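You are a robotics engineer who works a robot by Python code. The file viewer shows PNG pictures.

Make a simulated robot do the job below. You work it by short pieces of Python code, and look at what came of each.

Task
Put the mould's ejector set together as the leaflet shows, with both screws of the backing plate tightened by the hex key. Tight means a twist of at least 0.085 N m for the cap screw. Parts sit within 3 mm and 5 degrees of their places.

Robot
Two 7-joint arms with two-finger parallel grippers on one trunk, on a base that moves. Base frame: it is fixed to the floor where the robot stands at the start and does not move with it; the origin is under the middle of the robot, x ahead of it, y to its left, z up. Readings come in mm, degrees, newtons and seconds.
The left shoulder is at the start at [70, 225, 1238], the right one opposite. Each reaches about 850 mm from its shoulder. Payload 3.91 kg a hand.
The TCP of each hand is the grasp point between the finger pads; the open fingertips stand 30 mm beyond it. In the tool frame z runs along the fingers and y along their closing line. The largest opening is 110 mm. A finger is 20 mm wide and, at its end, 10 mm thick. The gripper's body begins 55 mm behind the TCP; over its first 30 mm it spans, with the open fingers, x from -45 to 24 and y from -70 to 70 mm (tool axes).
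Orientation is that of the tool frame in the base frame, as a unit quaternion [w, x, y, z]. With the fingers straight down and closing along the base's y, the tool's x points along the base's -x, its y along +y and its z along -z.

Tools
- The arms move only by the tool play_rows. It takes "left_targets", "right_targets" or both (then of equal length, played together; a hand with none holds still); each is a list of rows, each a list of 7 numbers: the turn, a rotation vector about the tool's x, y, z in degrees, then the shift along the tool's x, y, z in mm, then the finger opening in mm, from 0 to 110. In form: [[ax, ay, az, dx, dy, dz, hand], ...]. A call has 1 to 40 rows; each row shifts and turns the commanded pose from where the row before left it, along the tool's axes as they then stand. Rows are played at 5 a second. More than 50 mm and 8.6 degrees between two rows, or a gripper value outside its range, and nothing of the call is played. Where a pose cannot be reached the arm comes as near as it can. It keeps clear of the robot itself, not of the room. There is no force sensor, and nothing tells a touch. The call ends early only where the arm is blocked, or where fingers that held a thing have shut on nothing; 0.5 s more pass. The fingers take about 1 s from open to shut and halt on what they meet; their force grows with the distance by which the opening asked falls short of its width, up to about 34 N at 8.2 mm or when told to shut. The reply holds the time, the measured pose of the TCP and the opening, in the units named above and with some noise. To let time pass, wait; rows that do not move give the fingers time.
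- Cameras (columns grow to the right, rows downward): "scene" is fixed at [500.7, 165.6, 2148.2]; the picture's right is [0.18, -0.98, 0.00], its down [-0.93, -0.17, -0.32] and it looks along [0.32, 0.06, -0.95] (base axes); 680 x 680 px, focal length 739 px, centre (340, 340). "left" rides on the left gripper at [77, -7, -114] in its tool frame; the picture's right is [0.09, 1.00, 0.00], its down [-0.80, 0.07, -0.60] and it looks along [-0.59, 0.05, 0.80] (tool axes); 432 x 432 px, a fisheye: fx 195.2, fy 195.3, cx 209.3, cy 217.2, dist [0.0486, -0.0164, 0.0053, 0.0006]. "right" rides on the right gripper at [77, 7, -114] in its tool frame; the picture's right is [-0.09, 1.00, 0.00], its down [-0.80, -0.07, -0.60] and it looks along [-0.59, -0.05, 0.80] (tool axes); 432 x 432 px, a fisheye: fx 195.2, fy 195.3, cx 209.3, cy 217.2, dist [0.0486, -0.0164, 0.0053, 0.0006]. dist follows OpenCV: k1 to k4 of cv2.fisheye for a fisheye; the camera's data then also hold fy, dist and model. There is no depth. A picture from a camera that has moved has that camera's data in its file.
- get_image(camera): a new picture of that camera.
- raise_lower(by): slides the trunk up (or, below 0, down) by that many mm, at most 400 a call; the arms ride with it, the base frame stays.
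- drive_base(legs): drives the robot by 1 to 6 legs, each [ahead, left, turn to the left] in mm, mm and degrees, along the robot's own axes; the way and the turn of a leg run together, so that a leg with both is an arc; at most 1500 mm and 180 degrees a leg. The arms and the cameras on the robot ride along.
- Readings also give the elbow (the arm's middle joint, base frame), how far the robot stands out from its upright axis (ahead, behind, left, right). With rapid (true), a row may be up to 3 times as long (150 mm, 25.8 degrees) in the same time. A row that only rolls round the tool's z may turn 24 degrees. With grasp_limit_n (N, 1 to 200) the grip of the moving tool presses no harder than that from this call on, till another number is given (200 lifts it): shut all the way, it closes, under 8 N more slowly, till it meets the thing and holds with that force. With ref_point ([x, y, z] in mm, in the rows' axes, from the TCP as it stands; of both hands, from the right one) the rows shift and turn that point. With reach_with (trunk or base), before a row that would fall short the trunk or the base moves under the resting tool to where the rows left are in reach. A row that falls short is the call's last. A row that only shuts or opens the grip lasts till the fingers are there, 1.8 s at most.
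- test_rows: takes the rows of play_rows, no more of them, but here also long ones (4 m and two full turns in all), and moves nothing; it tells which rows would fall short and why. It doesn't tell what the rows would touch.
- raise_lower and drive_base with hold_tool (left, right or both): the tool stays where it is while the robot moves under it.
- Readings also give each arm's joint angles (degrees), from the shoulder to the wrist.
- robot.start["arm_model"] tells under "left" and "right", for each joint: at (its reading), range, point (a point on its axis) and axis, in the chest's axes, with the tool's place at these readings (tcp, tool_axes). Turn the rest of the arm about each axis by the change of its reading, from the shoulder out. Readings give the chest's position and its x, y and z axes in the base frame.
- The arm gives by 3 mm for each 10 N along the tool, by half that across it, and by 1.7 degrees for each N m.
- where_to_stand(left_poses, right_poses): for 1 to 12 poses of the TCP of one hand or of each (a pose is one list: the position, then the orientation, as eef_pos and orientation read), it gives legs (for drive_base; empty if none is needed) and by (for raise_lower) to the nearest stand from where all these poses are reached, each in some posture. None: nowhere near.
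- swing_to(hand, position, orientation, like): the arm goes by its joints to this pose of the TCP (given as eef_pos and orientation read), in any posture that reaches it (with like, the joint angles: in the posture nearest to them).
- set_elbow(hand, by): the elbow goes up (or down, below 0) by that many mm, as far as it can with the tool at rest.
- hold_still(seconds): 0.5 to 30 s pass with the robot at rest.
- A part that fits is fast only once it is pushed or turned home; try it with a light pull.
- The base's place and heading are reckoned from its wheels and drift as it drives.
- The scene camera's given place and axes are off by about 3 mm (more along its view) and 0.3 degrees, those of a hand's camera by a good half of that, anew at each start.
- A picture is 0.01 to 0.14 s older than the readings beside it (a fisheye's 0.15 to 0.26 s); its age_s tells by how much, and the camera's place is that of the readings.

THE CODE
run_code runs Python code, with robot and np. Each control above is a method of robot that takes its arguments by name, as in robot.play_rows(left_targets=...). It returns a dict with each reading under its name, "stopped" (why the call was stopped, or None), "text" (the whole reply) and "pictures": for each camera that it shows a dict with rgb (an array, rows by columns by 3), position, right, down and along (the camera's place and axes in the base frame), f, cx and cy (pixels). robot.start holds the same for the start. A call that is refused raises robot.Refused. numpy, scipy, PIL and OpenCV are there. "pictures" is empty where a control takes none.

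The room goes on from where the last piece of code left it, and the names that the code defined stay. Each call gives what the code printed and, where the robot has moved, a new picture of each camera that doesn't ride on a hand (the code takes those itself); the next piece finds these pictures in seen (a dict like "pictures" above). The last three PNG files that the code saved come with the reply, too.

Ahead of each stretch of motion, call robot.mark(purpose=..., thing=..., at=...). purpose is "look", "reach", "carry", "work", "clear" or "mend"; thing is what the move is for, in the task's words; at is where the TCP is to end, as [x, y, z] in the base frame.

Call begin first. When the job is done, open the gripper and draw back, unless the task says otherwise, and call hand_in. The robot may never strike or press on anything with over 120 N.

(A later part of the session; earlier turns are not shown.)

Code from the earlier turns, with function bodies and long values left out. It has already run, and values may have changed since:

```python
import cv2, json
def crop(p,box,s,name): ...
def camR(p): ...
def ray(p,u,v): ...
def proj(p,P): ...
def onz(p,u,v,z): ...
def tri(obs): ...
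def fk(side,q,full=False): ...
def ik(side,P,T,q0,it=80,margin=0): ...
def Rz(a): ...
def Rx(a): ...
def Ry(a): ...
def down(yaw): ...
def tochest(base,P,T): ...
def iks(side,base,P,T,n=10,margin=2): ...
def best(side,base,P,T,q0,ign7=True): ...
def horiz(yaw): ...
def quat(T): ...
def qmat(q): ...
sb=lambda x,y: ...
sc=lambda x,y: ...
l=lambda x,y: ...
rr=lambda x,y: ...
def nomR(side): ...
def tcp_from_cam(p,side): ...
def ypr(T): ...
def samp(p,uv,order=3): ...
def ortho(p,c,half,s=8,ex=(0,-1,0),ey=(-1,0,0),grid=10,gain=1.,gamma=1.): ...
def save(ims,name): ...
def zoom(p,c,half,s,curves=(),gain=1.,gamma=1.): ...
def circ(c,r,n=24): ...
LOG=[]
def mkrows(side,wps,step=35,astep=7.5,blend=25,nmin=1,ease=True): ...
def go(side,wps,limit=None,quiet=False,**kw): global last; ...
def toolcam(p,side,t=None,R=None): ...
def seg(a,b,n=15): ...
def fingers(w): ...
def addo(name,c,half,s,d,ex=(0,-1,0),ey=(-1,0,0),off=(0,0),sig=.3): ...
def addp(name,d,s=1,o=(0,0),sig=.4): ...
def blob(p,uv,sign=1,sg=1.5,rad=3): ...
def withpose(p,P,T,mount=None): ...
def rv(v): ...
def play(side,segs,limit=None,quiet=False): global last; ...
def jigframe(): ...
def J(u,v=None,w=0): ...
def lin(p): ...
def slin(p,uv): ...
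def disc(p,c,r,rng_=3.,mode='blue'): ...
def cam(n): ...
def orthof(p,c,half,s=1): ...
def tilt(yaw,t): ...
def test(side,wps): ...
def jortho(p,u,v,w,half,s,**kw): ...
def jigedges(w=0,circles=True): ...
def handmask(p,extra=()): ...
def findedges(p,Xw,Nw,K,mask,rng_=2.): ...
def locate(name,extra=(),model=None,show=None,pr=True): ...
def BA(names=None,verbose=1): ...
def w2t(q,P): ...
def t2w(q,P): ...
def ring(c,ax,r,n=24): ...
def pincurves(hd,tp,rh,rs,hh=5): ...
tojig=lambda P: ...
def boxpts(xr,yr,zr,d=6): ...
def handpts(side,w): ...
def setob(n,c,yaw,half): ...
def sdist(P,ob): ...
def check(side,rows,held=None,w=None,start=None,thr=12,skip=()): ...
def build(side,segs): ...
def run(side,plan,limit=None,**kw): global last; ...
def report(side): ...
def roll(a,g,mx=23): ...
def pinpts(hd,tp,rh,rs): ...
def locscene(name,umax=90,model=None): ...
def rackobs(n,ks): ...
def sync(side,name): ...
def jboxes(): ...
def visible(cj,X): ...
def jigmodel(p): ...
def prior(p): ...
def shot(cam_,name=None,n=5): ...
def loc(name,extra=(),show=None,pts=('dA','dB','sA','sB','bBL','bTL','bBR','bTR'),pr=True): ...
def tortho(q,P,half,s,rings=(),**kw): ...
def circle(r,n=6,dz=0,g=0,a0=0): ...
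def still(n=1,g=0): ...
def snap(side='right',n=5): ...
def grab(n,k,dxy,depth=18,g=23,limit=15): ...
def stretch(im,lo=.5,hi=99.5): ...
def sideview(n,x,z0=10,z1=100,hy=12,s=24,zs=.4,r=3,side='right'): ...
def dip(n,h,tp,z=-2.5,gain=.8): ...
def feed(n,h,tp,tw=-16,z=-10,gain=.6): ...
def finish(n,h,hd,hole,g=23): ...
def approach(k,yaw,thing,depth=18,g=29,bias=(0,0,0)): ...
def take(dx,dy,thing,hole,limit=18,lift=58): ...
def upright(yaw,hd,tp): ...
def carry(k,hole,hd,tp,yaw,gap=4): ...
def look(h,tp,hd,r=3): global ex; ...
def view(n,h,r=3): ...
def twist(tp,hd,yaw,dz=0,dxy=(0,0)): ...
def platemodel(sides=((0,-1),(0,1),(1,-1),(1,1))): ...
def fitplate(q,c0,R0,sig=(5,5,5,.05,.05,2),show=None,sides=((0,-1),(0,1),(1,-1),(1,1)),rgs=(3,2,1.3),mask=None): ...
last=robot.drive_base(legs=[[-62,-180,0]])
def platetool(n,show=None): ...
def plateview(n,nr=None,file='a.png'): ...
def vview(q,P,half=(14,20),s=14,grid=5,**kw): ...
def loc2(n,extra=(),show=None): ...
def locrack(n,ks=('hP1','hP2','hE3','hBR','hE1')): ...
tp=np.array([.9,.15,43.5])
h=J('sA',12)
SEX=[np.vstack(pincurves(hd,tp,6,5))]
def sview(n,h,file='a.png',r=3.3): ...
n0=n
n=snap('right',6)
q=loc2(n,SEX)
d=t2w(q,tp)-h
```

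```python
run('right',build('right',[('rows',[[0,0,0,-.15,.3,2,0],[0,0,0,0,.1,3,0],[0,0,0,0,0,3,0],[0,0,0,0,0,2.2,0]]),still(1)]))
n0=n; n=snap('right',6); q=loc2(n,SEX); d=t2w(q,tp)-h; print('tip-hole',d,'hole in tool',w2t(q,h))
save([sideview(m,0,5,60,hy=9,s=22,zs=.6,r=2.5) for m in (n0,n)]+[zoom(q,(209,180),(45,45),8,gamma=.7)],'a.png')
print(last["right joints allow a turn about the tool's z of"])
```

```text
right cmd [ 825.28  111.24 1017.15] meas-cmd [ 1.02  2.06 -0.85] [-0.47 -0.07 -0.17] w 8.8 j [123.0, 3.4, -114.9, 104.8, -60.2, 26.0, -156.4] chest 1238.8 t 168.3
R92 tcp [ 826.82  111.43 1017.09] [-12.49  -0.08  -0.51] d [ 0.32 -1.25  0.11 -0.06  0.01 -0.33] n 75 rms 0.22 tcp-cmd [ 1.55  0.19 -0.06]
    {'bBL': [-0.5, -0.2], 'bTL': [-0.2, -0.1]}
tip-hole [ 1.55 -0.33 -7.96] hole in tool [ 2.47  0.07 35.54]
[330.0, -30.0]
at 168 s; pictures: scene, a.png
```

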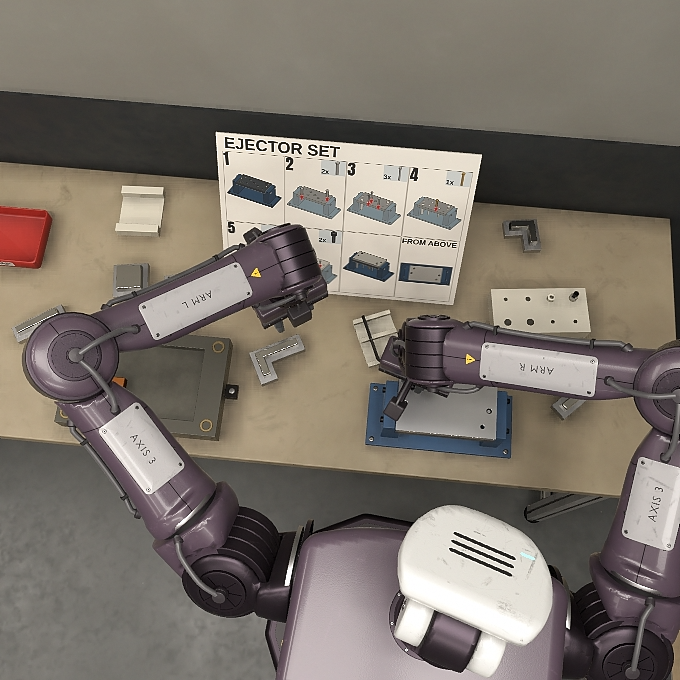

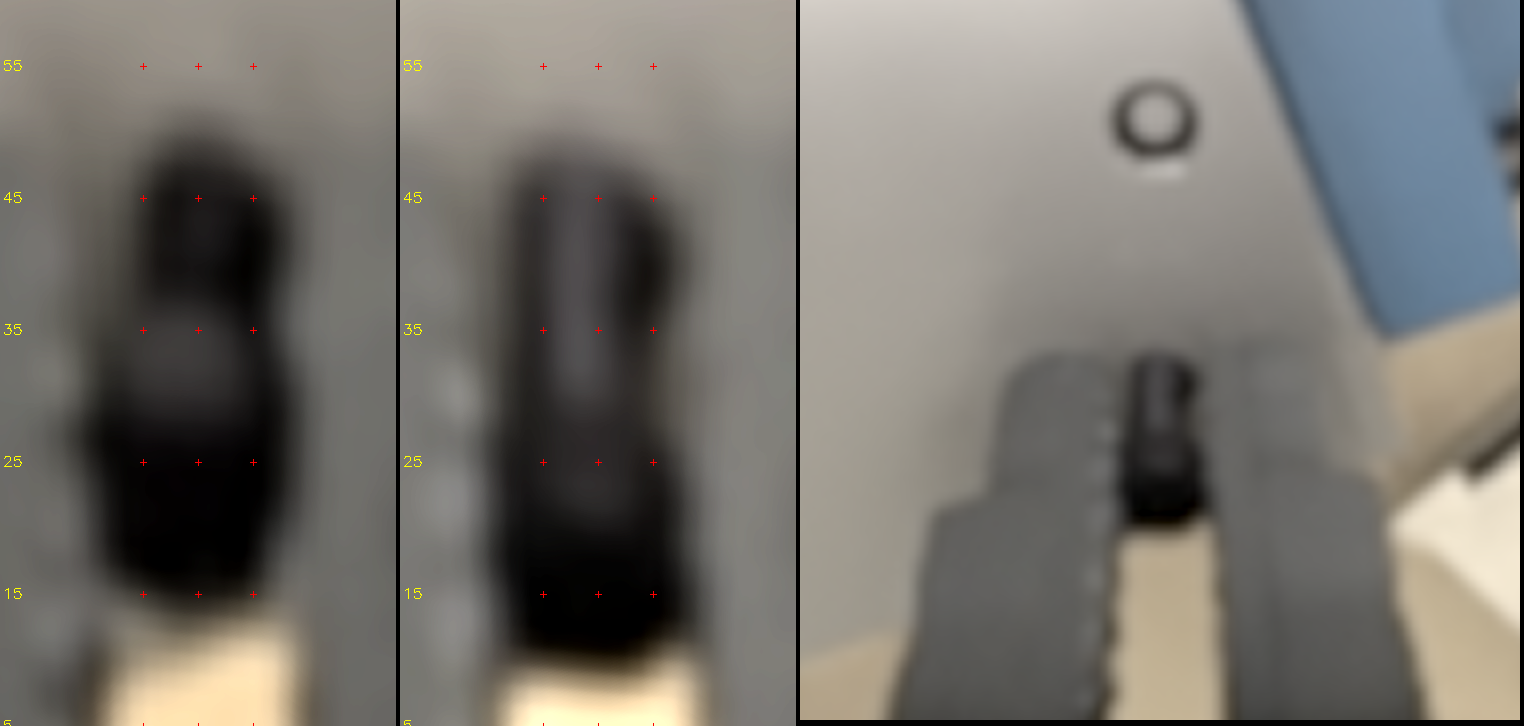

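```python
robot.mark(purpose='mend',thing='first cap screw',at=J('sA',45).tolist())
run('right',build('right',[('rows',[[0,0,0,-.5,0,-4,0],[0,0,0,-1.8,.7,-2,0]]),still(2)]))
n0=n; n=snap('right',8); SEX=[np.vstack(pincurves(np.array([2,0,10.]),np.array([3,0,40.]),6,5))]; q=loc2(n,SEX); print('hole in tool',w2t(q,h))
def sv2(m,h):
    q=cam(m); z=w2t(q,h)[2]; im=np.ascontiguousarray(stretch(tortho(q,t2w(q,[0,0,z]),(9,18),22,(),grid=0))); H,W=im.shape[:2]; c=w2t(q,h)
    for t in np.linspace(0,2*np.pi,24,endpoint=False): cv2.circle(im,(int(W/2+22*(c[1]+3*np.cos(t))),int(H/2-22*(c[0]+3*np.sin(t)))),1,(255,0,0),-1)
    for x in range(-16,17,2):
        for y in (-4,-2,0,2,4): cv2.drawMarker(im,(int(W/2+22*y),int(H/2-22*x)),(0,255,0) if (x or y) else (255,255,0),cv2.MARKER_CROSS,5,1)
        cv2.putText(im,str(x),(2,int(H/2-22*x)+4),0,.45,(255,255,0),1)
    return im
save([sv2(m,h) for m in ('R89','R91',n0,n)],'a.png')
```

```text
right cmd [ 827.67  111.45 1023.15] meas-cmd [-1.57  2.65 -4.85] [-0.46  0.05 -0.29] w 8.7 j [123.1, 3.3, -114.7, 104.8, -60.3, 26.4, -156.5] chest 1238.7 t 169.2
R93 tcp [ 826.53  112.8  1018.42] [-12.35   0.01  -0.46] d [ 0.32 -0.95 -0.23 -0.02  0.02 -0.22] n 76 rms 0.26 tcp-cmd [-1.14  1.35 -4.73]
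    {'bBL': [-0.6, -0.1], 'bTL': [-0.1, -0.0]}
hole in tool [ 1.84 -1.22 36.88]
at 169 s; pictures: scene, a.png
```

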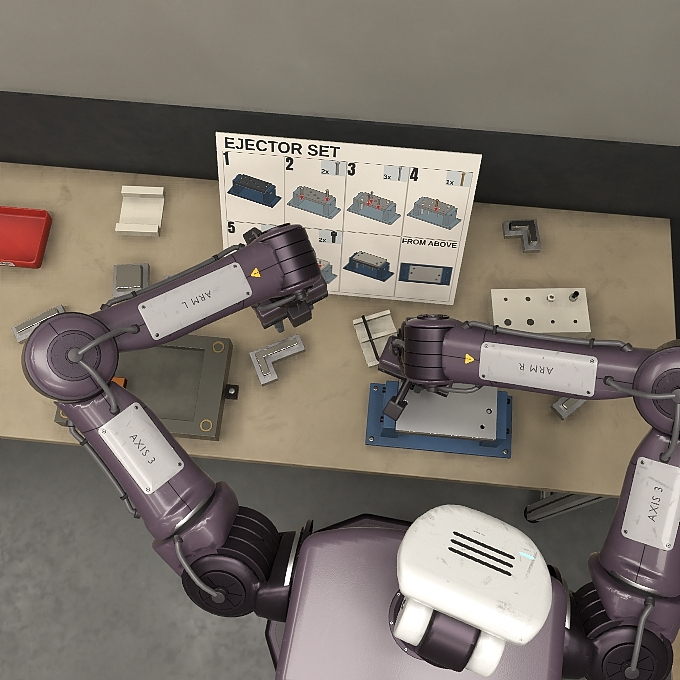

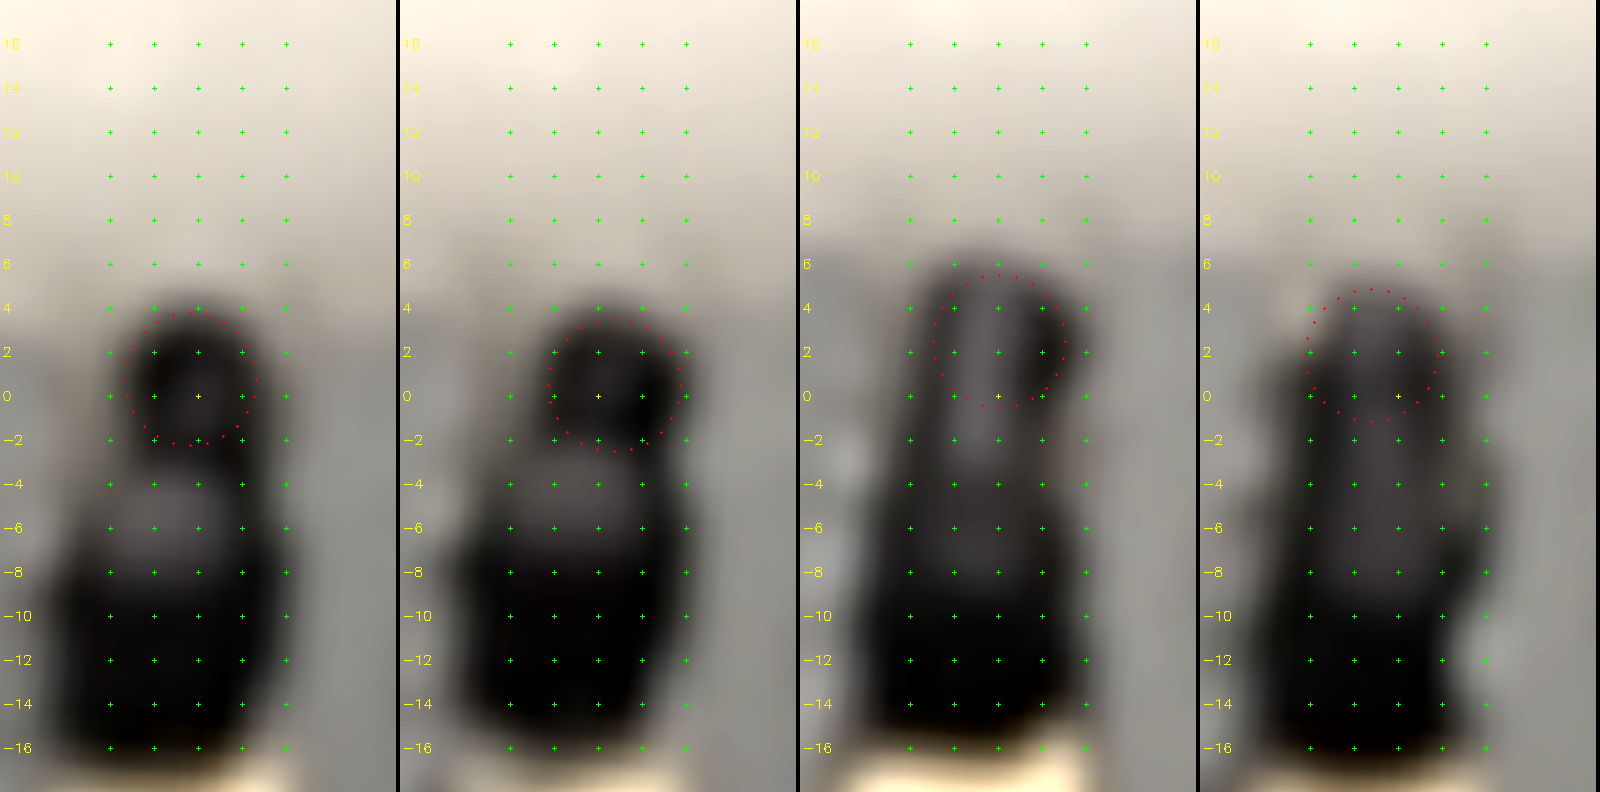

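```python
run('right',build('right',[('rows',[[0,0,0,-1.7,-.55,.3,0]]),still(2)]))
n0=n; n=snap('right',8); q=loc2(n,SEX); print('hole in tool',w2t(q,h))
save([sv2(m,h) for m in (n0,n)],'a.png')
print([(round(l[2]['clock']),l[2]['right_grip_width']) for l in LOG if l[0]=='right' and l[1][2]==0][::3])
```

```text
right cmd [ 829.22  110.55 1022.85] meas-cmd [-1.42  2.55 -3.65] [-0.44  0.16 -0.29] w 8.7 j [123.2, 3.5, -114.9, 104.6, -60.3, 26.5, -156.9] chest 1238.7 t 169.9
R94 tcp [ 828.44  111.8  1019.05] [-12.32   0.09  -0.55] d [-0.17 -0.46 -0.29  0.    0.02 -0.16] n 72 rms 0.22 tcp-cmd [-0.78  1.24 -3.8 ]
    {'bBL': [-0.5, 0.0], 'bTL': [0.0, -0.1]}
hole in tool [ 3.87 -0.58 37.51]
[(15, 15.9), (24, 10.7), (34, 10.7), (45, 16.1), (51, 16.1), (55, 16.1), (69, 10.7), (74, 10.7), (83, 11.0), (90, 11.0), (93, 11.0), (98, 11.0), (110, 10.9), (119, 12.7), (124, 12.7), (161, 8.8), (166, 8.8), (169, 8.7)]
at 170 s; pictures: scene, a.png
```

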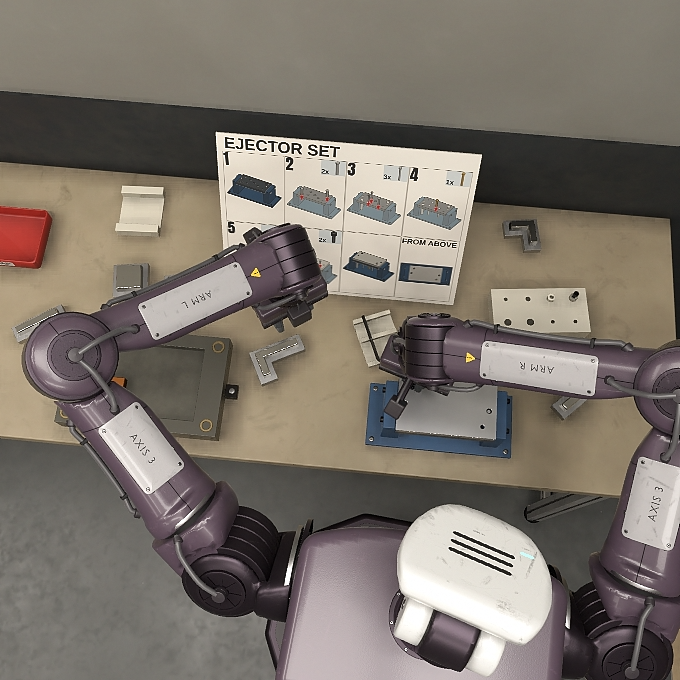

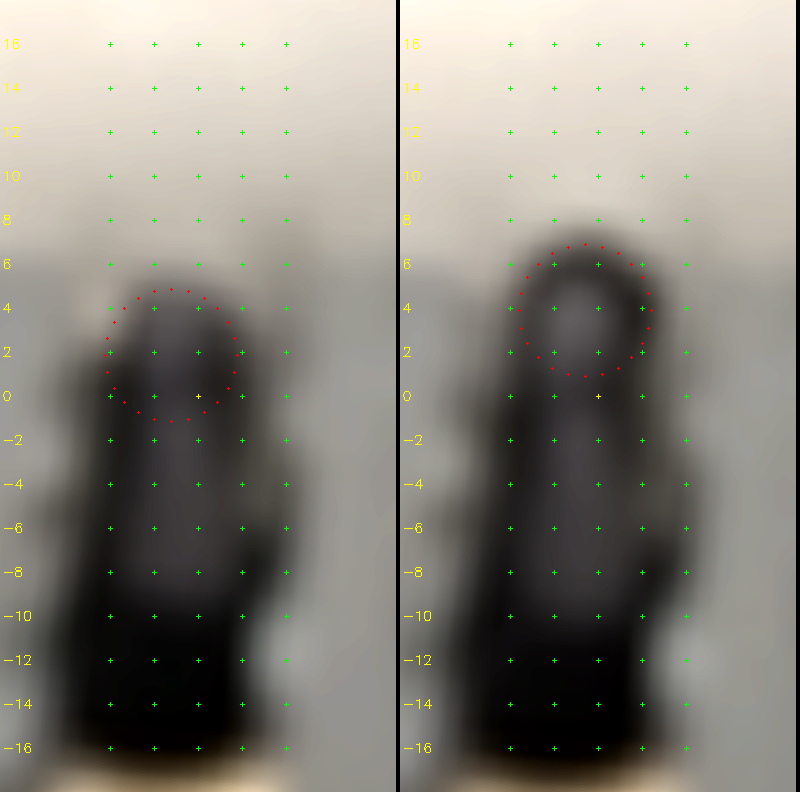

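```python
run('right',build('right',[('rows',[[0,0,0,.25,0,1.5,0],[0,0,0,0,0,1.5,0],[0,0,0,0,0,1.5,0]]),still(2)]))
n0=n; n=snap('right',8); q=loc2(n,SEX); print('hole in tool',w2t(q,h))
save([sv2(m,h) for m in (n0,n)]+[sideview(m,0,0,60,hy=9,s=22,zs=.6,r=2.5) for m in (n0,n)],'a.png')
```

```text
right cmd [ 828.98  110.61 1018.35] meas-cmd [-1.38  0.49 -5.65] [-0.44  0.16 -0.29] w 8.7 j [122.6, 3.3, -115.3, 104.6, -60.0, 25.9, -156.8] chest 1238.7 t 171.0
R95 tcp [ 828.22  111.45 1013.63] [-12.34   0.1   -0.51] d [-0.24 -0.35  0.07 -0.04  0.01 -0.17] n 69 rms 0.19 tcp-cmd [-0.76  0.84 -4.72]
    {'bBL': [-0.7, 0.1], 'bTL': [-0.2, -0.1]}
hole in tool [ 3.73 -0.27 32.09]
at 171 s; pictures: scene, a.png
```

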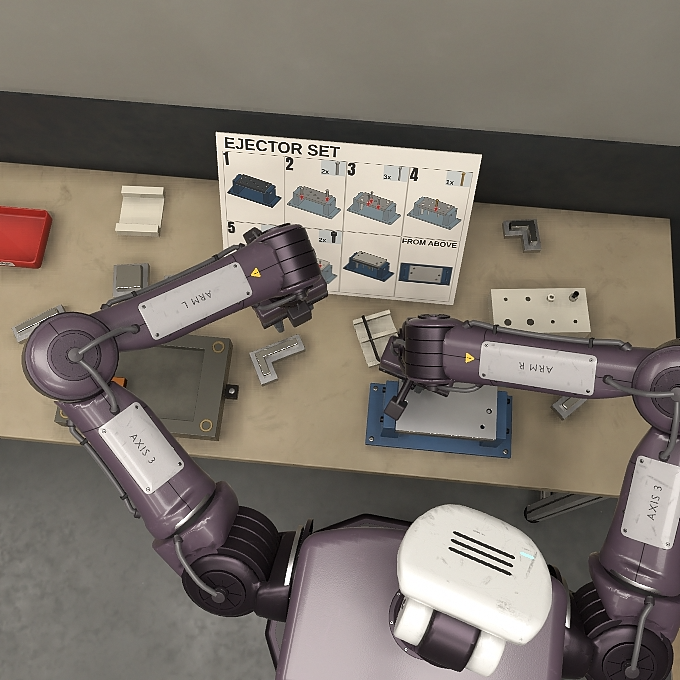

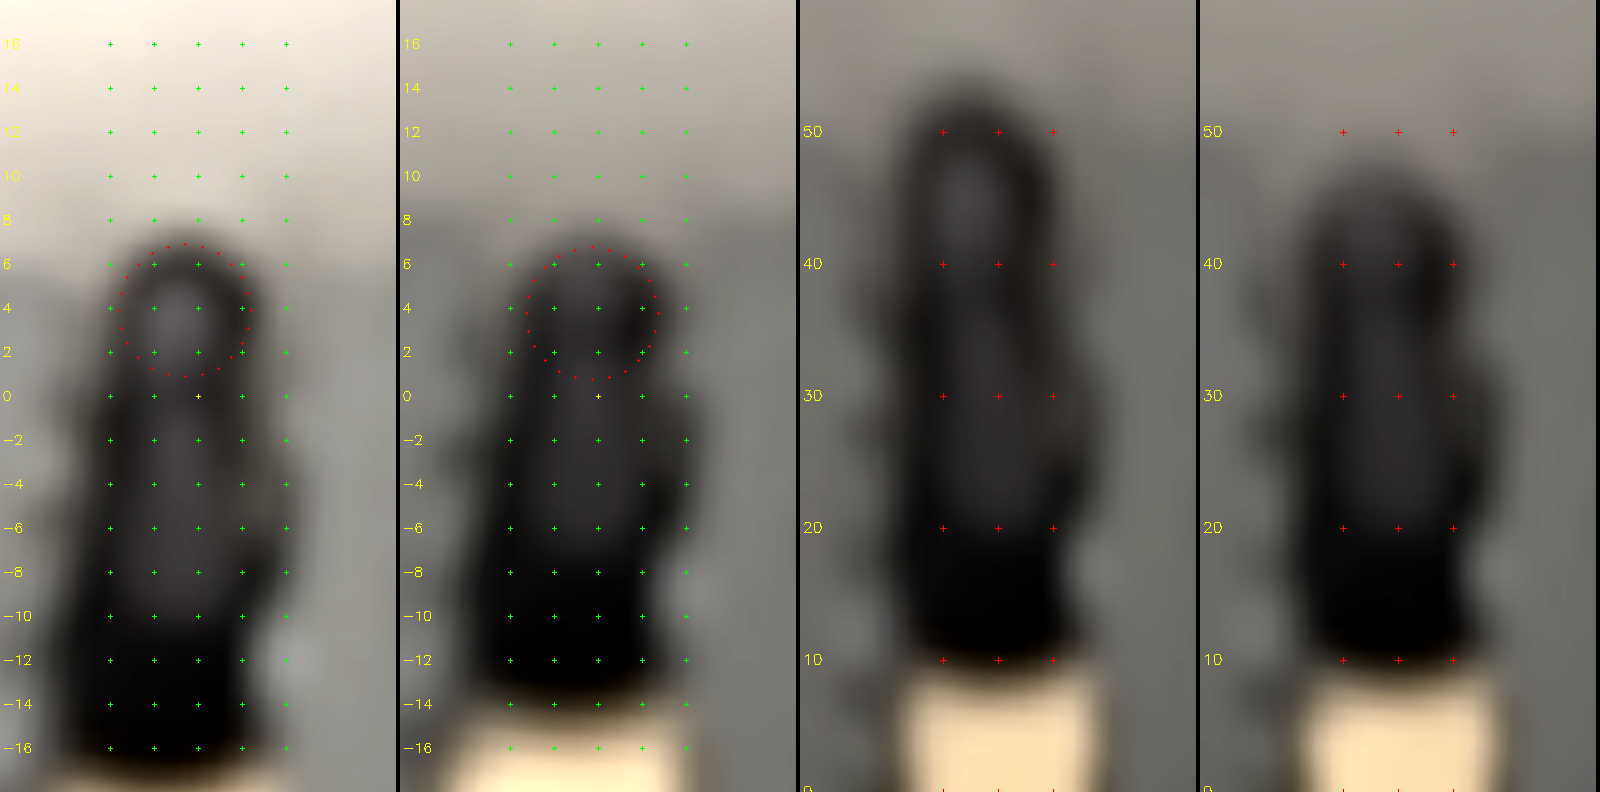

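```python
run('right',build('right',[('rows',[[0,0,0,.2,0,1.5,0],[0,0,0,0,0,0,17]]),still(2,17)]))
n0=n; n=snap('right',8); q=loc2(n,SEX); print('hole in tool',w2t(q,h))
save([sv2(m,h) for m in (n0,n)]+[stretch(vview(q,h+[0,0,10],(12,22),18,grid=2))],'a.png')
```

```text
right cmd [ 828.78  110.65 1016.85] meas-cmd [-1.58  1.15 -4.95] [-0.56  0.17 -0.29] w 16.9 j [122.4, 3.3, -115.4, 104.7, -60.0, 25.7, -156.7] chest 1238.7 t 172.3
R96 tcp [ 827.55  111.15 1011.78] [-12.32   0.1   -0.61] d [ 0.02 -0.19 -0.68 -0.01  0.02 -0.15] n 73 rms 0.22 tcp-cmd [-1.23  0.5  -5.07]
    {'bBL': [-0.5, -0.1], 'bTL': [-0.2, -0.3]}
hole in tool [ 3.14  0.2  30.24]
at 172 s; pictures: scene, a.png
```

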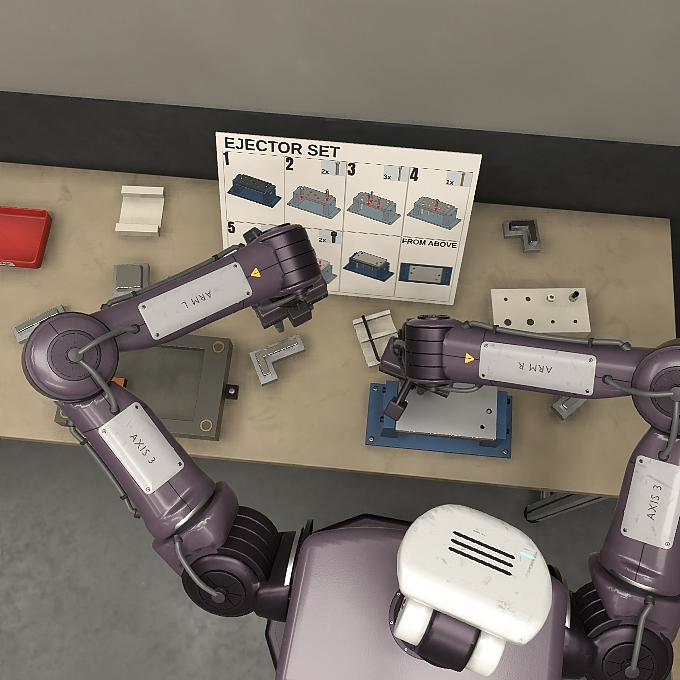

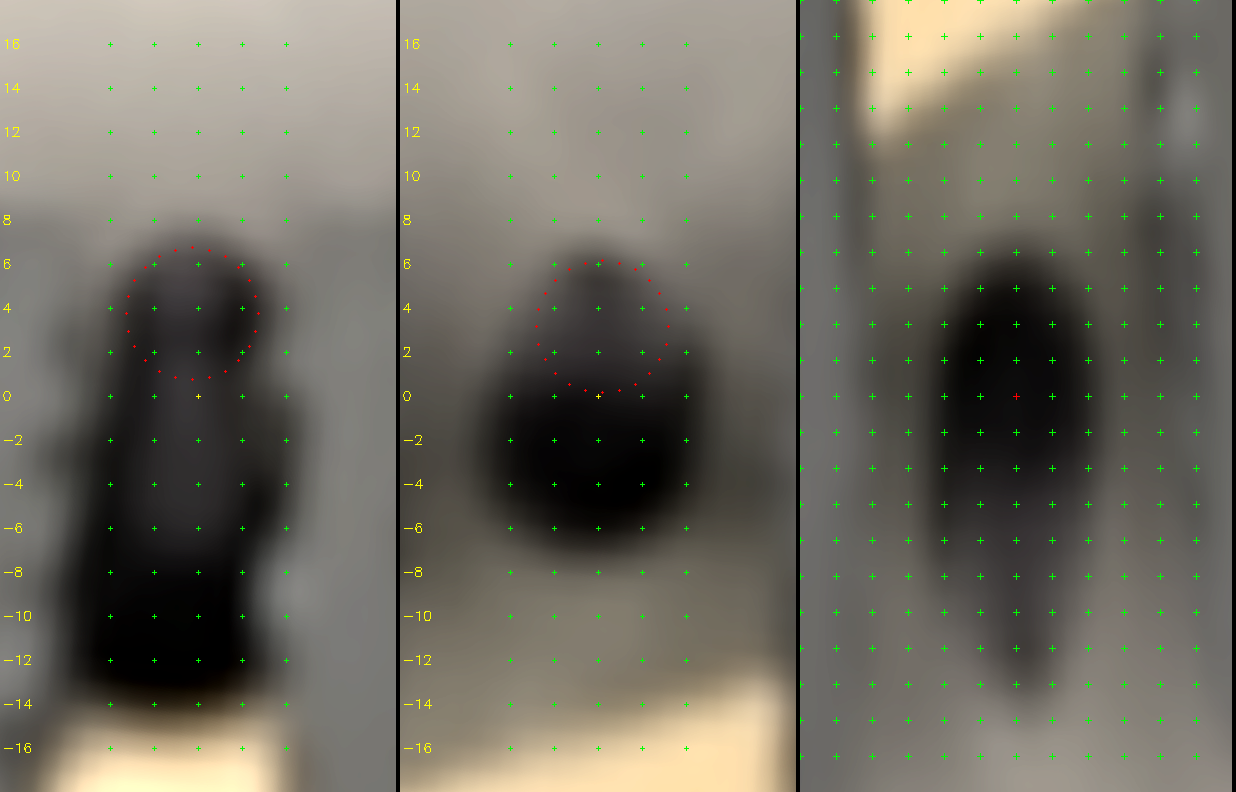

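```python
sync('right',n)
def headH(n,h,show=True):
    """height of the head's top over the plate, from its far edge"""
    q=cam(n); d=(h-q['position'])*[1,1,0]; D_=np.linalg.norm(d); d/=D_; Z=q['position'][2]-h[2]; s=np.arange(3,16,.05); e=np.cross(d,[0,0,1.])
    v=np.mean([slin(q,proj(q,h+s[:,None]*d+e*o)).sum(1) for o in (-.8,0,.8)],0); g=np.gradient(v); i=g[:200].argmax(); sf=s[i]
    H=Z*(1-(D_+5)/(D_+sf)); print(n,'far edge',round(sf,2),'head top over plate',round(H,2)); return H
H0=headH(n,h)
robot.mark(purpose='work',thing='first cap screw',at=(h+[0,0,32]).tolist())
G=h+[0,0,32.6]
run('right',build('right',[([(G,down(-4),17)],dict(step=3,astep=6)),still(1,17)]))
n=snap('right',8); q=loc2(n,SEX); print('hole in tool',w2t(q,h)); headH(n,h)
save([sv2(n,h)],'a.png')
print(robot.test_rows(right_targets=build('right',[roll(328,17)])[0])['text'])
```

```text
R96 far edge 10.9 head top over plate 10.08
right cmd [ 824.4   111.71 1014.15] meas-cmd [-1.3   0.69  0.75] [-0.13 -0.45  0.33] w 16.9 j [123.8, 3.5, -115.8, 106.1, -58.3, 25.5, -163.9] chest 1238.7 t 173.4
R97 tcp [ 824.21  112.07 1014.69] [-3.73 -0.36 -0.03] d [-0.12 -0.23 -0.34  0.02  0.   -0.19] n 46 rms 0.23 tcp-cmd [-0.19  0.36  0.54]
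    {'bBL': [-0.1, 0.1]}
hole in tool [-0.01 -0.33 33.14]
R97 far edge 10.9 head top over plate 9.76
every row is in reach
at 173 s; pictures: scene, a.png
```

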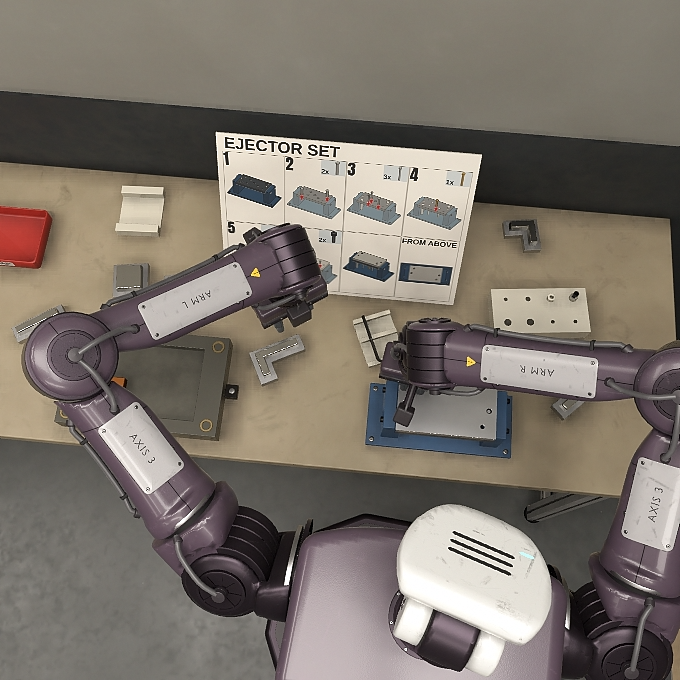

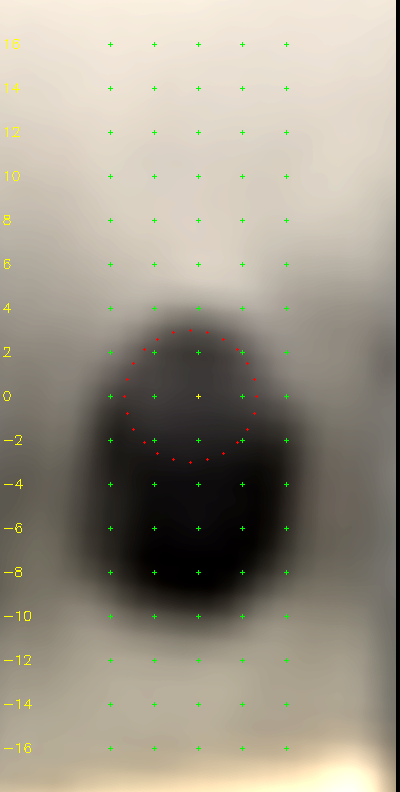

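```python
run('right',build('right',[('rows',[[0,0,0,0,-.2,.4,17]]),0]),limit=8)
na=snap('right',6); q=loc2(na,SEX); print('hole in tool',w2t(q,h)); headH(na,h)
run('right',build('right',[('rows',[[0,0,0,0,0,1.4,0]]),roll(328,0)]))
nb=snap('right',6); q=loc2(nb,SEX); print('hole in tool',w2t(q,h)); headH(nb,h)
save([sv2(m,h) for m in (n,na,nb)],'a.png')
```

```text
right cmd [ 824.39  111.52 1013.75] meas-cmd [ 1.11  1.28 -0.65] [-0.13 -0.34  0.45] w 9.0 j [123.7, 3.3, -115.8, 105.8, -58.4, 25.7, -164.0] chest 1238.8 t 174.6
R98 tcp [ 824.3   112.02 1014.17] [-3.58 -0.28 -0.07] d [-0.79 -0.74  0.36  0.05  0.01 -0.05] n 27 rms 0.36 tcp-cmd [-0.1   0.51  0.43]
    {'bBL': [0.0, 0.3]}
hole in tool [ 0.03 -0.26 32.63]
R98 far edge 11.2 head top over plate 10.22
right cmd [ 824.39  111.52 1012.35] meas-cmd [-0.59  0.48 -0.45] [ 0.17 -0.19 -0.12] w 9.1 j [111.6, 7.1, -104.7, 103.3, -73.4, 17.8, 158.5] chest 1239.7 t 178.5
R99 tcp [ 824.46  111.92 1012.49] [28.39 -0.11  0.  ] d [-0.09  0.16 -0.61 -0.03 -0.    0.47] n 97 rms 0.22 tcp-cmd [0.07 0.41 0.14]
    {'bBL': [-0.2, 0.2]}
hole in tool [ 0.21 -0.16 30.94]
R99 far edge 10.65 head top over plate 9.35
at 178 s; pictures: scene, a.png
```

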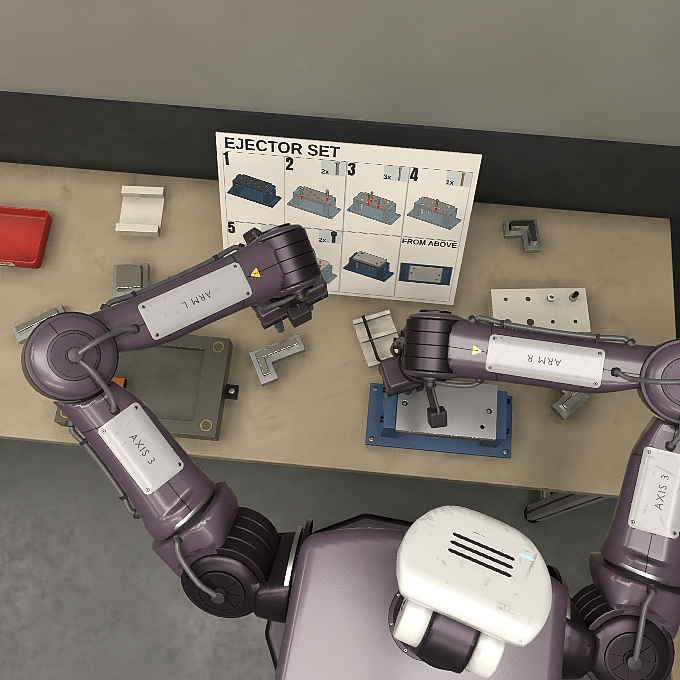

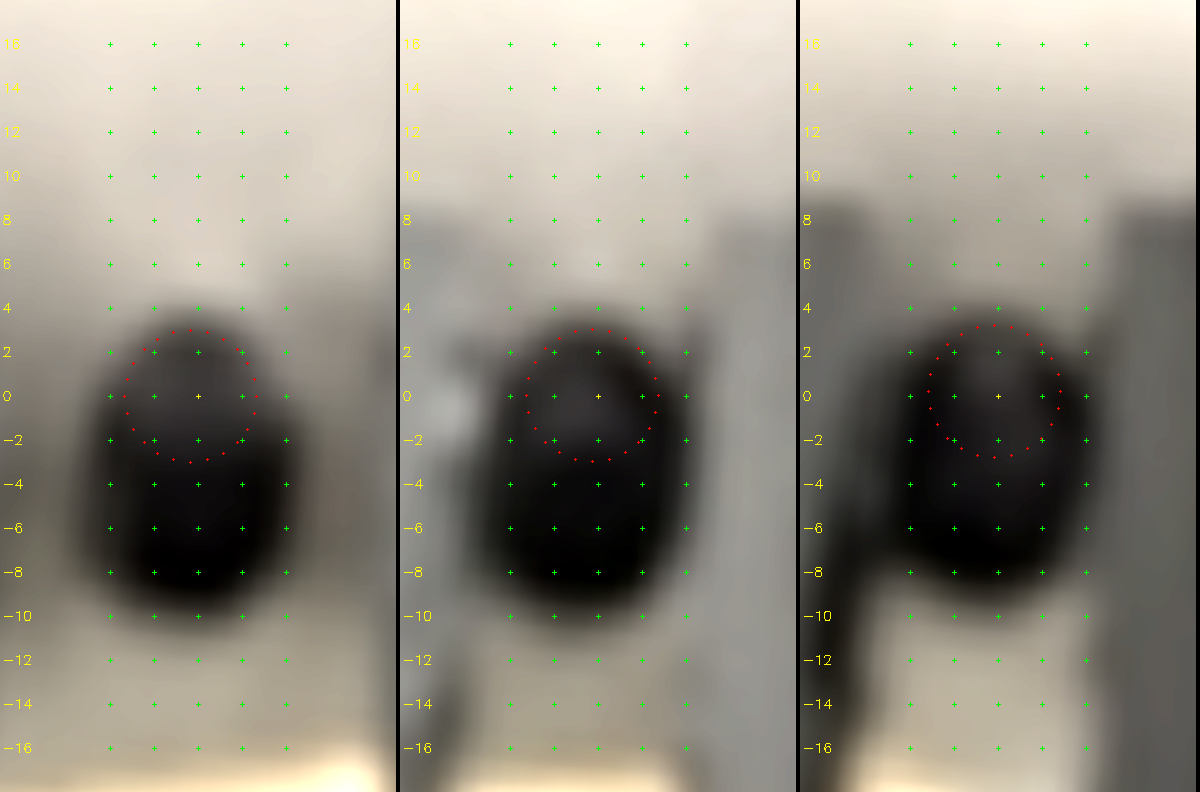

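```python
def windback(h,ang=-324,up=1.0):
    run('right',build('right',[15,('rows',[[0,0,0,0,0,-up,15]]),roll(ang,15,24),still(1,15)]))
    n=snap('right',8); q=loc2(n,SEX); print('hole in tool',w2t(q,h)); headH(n,h); return n
def stroke(n,h,ang=324,ztip=31.8,push=.9,limit=8,gain=.7):
    e=w2t(cam(n),h); d=[e[0]*gain,e[1]*gain,(e[2]-ztip)*gain]
    segs=([('rows',[[0,0,0,*d,15]])] if np.linalg.norm(d)>.35 else [])+[0,('rows',[[0,0,0,0,0,push,0]]),roll(ang,0,24),still(1)]
    run('right',build('right',segs),limit=limit)
    n=snap('right',8); q=loc2(n,SEX); print('hole in tool',w2t(q,h)); headH(n,h); return n
n1=windback(h); n2=stroke(n1,h); n3=windback(h)
save([sv2(m,h) for m in (n,n1,n2,n3)],'a.png')
```

```text
right cmd [ 824.39  111.52 1013.35] meas-cmd [-1.39  1.58  0.55] [0.   0.   0.43] w 15.0 j [142.0, -7.8, -133.5, 109.3, -27.1, 34.6, -145.7] chest 1239.6 t 182.8
R100 tcp [ 823.28  112.83 1014.59] [-7.69  0.08  0.09] d [ 0.   -0.25 -0.41  0.05  0.01 -0.1 ] n 43 rms 0.32 tcp-cmd [-1.11  1.32  1.24]
    {'bBL': [-0.3, 0.3], 'bTL': [-0.5, 0.3]}
hole in tool [-1.31 -1.01 33.04]
R100 far edge 10.75 head top over plate 9.54
right cmd [ 825.2   110.69 1011.58] meas-cmd [-1.8   1.61 -0.78] [ 0.06 -0.22  0.02] w 9.5 j [114.0, 6.7, -106.9, 103.9, -70.6, 19.4, 159.3] chest 1238.2 t 187.4
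R101 tcp [ 823.96  111.69 1011.12] [29.39 -0.09 -0.07] d [-0.13 -0.37 -0.11 -0.05  0.02  1.29] n 96 rms 0.21 tcp-cmd [-1.24  1.01 -0.46]
    {'bBL': [-0.1, -0.2]}
hole in tool [-0.35 -0.16 29.58]
R101 far edge 10.4 head top over plate 8.83
right cmd [ 825.2   110.69 1012.58] meas-cmd [-0.2  -0.79  0.12] [ 0.2  -0.36  0.2 ] w 15.3 j [142.1, -7.6, -134.1, 109.6, -26.6, 34.0, -145.7] chest 1238.7 t 191.9
R102 tcp [ 825.1   109.97 1012.97] [-7.89 -0.23  0.25] d [-0.29 -0.19  0.12  0.    0.02 -0.12] n 36 rms 0.28 tcp-cmd [-0.11 -0.71  0.39]
    {'bBL': [-0.3, 0.0], 'bTL': [-0.2, -0.0]}
hole in tool [ 1.05  1.49 31.43]
R102 far edge 9.8 head top over plate 8.1
at 192 s; pictures: scene, a.png
```

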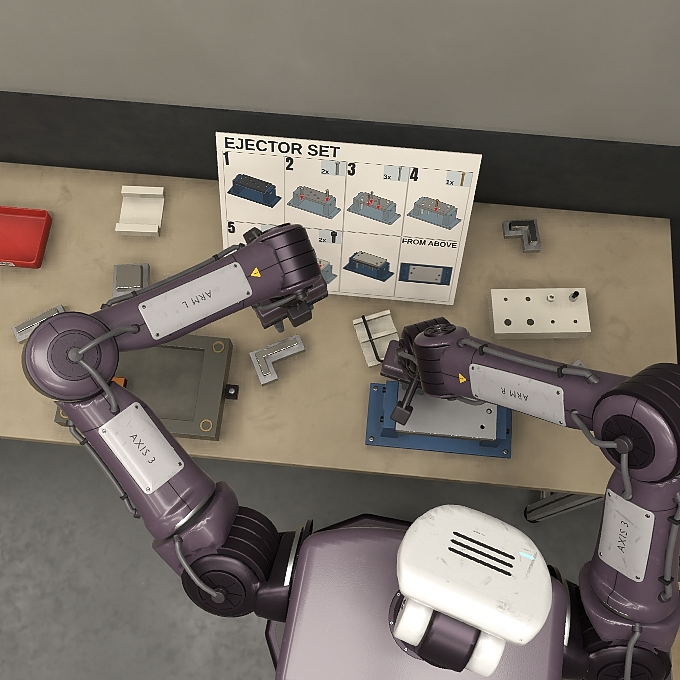

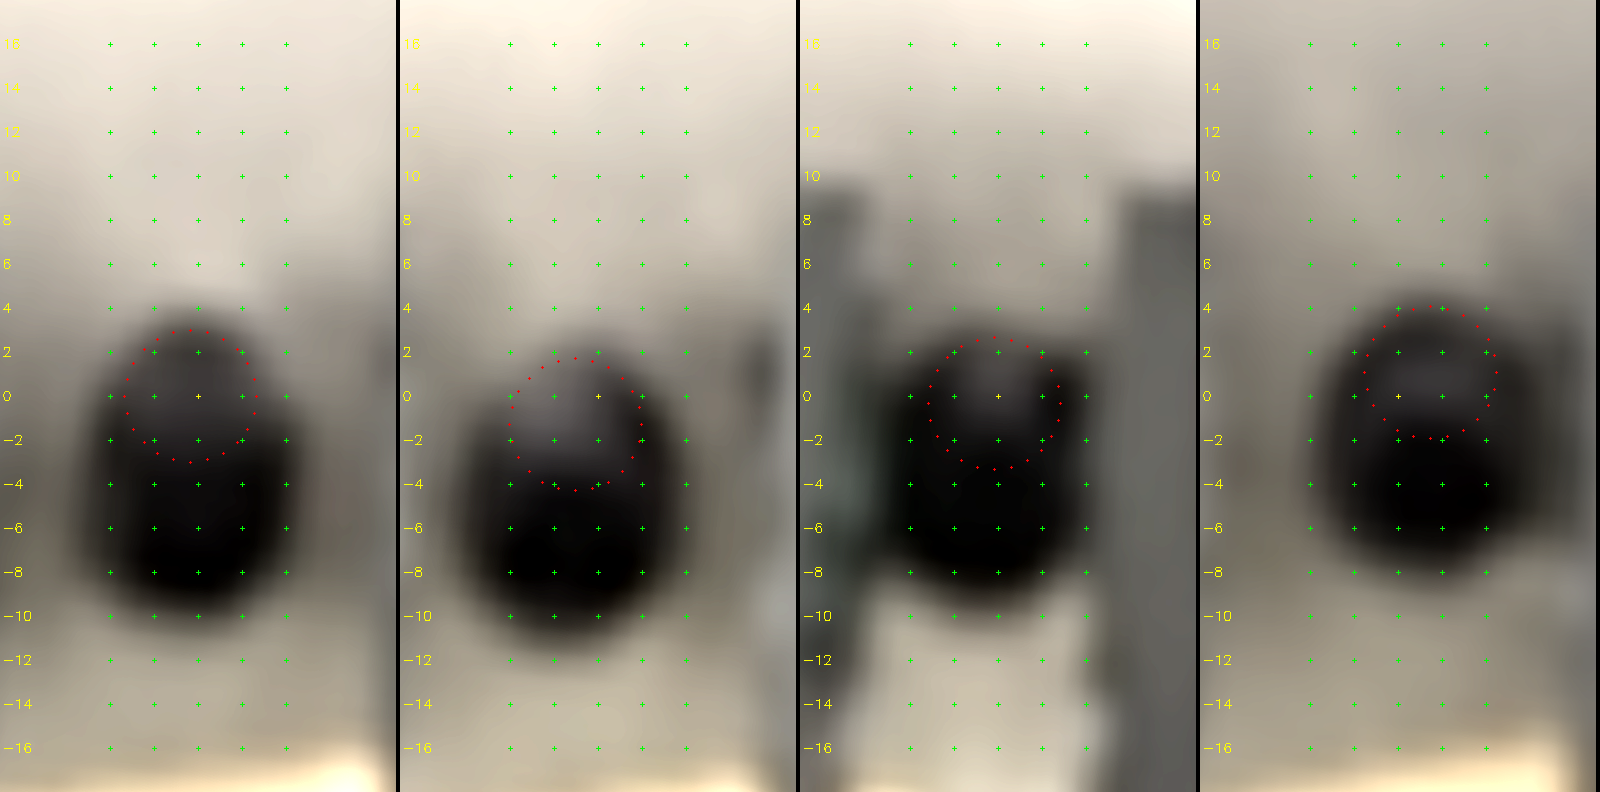

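```python
n4=stroke(n3,h,ztip=32.2,gain=.6)
def headH2(n,h,dw):
    q=cam(n); c=disc(q,J(dw,12),4.3,1.5,'any'); e=c-J(dw,12); print('dowel hole off',e[:2]); return headH(n,h+e)
for m in (n,na,nb,n1,n2,n3,n4): headH2(m,h,'dA')
save([sv2(m,h) for m in (nb,n2,n4)],'a.png')
```

```text
right cmd [ 824.7   111.66 1012.14] meas-cmd [-0.6   0.14 -1.84] [ 0.11  0.03 -0.12] w 8.7 j [113.7, 6.6, -106.9, 103.7, -70.5, 19.4, 159.4] chest 1239.0 t 196.4
R103 tcp [ 824.96  112.05 1011.03] [29.31  0.05  0.17] d [ 0.15 -0.04  0.02 -0.06  0.02  1.37] n 94 rms 0.19 tcp-cmd [ 0.26  0.38 -1.11]
    {'bBL': [-0.3, -0.1]}
hole in tool [ 0.62 -0.1  29.48]
R103 far edge 9.6 head top over plate 7.71
dowel hole off [-0.94  0.22]
R97 far edge 11.9 head top over plate 11.41
dowel hole off [-0.76  0.06]
R98 far edge 11.95 head top over plate 11.46
dowel hole off [-0.52 -0.28]
R99 far edge 11.2 head top over plate 10.26
dowel hole off [-0.68  0.22]
R100 far edge 11.5 head top over plate 10.78
dowel hole off [-0.52 -0.18]
R101 far edge 10.95 head top over plate 9.73
dowel hole off [-0.52  0.14]
R102 far edge 10.35 head top over plate 9.03
dowel hole off [-0.52 -0.28]
R103 far edge 10.2 head top over plate 8.72
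at 196 s; pictures: scene, a.png
```

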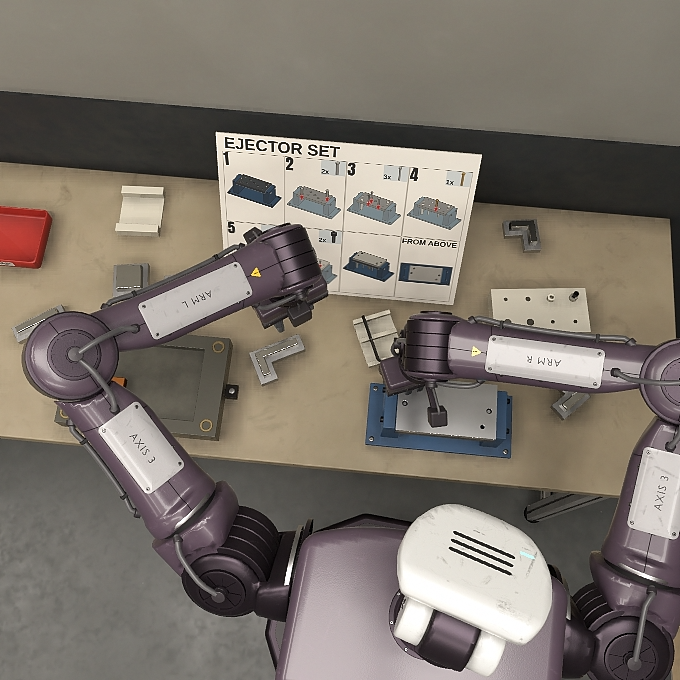

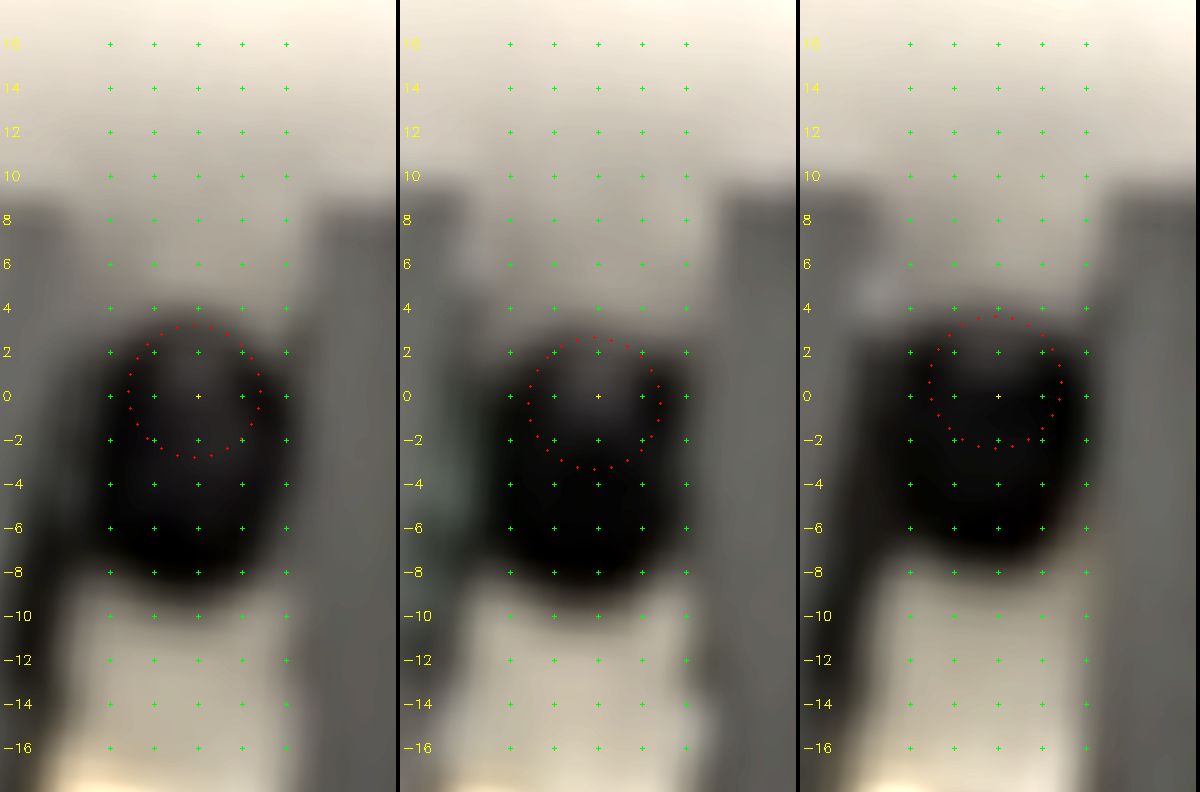

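```python
def windback(h,ang=-324,up=1.0):
    run('right',build('right',[15,('rows',[[0,0,0,0,0,-up,15]]),roll(ang,15,24),still(2,15)]))
    n=snap('right',8); q=loc2(n,SEX); print('hole in tool',w2t(q,h)); headH(n,h); return n
def stroke(n,h,ang=324,ztip=32.,push=.9,limit=8,gain=.55):
    e=w2t(cam(n),h); d=[e[0]*gain,e[1]*gain,(e[2]-ztip)*gain]
    segs=([('rows',[[0,0,0,*d,15]])] if np.linalg.norm(d)>.35 else [])+[0,('rows',[[0,0,0,0,0,push,0]]),roll(ang,0,24),still(2)]
    run('right',build('right',segs),limit=limit)
    n=snap('right',8); q=loc2(n,SEX); print('hole in tool',w2t(q,h)); headH(n,h); return n
n5=windback(h,up=1.5); n6=stroke(n5,h,limit=6)
save([sv2(m,h) for m in (n3,n5,n4,n6)],'a.png')
```

```text
right cmd [ 824.7   111.66 1013.64] meas-cmd [-0.2   1.94  0.96] [-0.01 -0.11 -0.02] w 14.4 j [141.8, -7.6, -133.5, 109.1, -27.5, 34.5, -145.6] chest 1240.6 t 200.9
R104 tcp [ 824.74  111.99 1014.71] [-8.08 -0.04 -0.01] d [-0.12 -0.99 -0.2  -0.02  0.02 -0.1 ] n 36 rms 0.30 tcp-cmd [0.04 0.33 1.06]
    {'bBL': [-0.5, -0.2], 'bTL': [-0.4, -0.0]}
hole in tool [ 0.32 -0.32 33.16]
R104 far edge 9.5 head top over plate 7.69
right cmd [ 824.5   111.51 1012.11] meas-cmd [-0.6   0.19  0.09] [ 0.06 -0.22  0.02] w 9.2 j [113.5, 6.7, -106.2, 103.9, -71.3, 19.1, 159.2] chest 1239.5 t 205.6
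R105 tcp [ 823.85  111.73 1012.54] [27.98 -0.13 -0.05] d [-0.53  0.3  -0.32 -0.05  0.01 -0.1 ] n 97 rms 0.19 tcp-cmd [-0.65  0.21  0.44]
    {'bBL': [-0.2, 0.2]}
hole in tool [-0.41 -0.24 31.  ]
R105 far edge 8.95 head top over plate 6.61
at 206 s; pictures: scene, a.png
```

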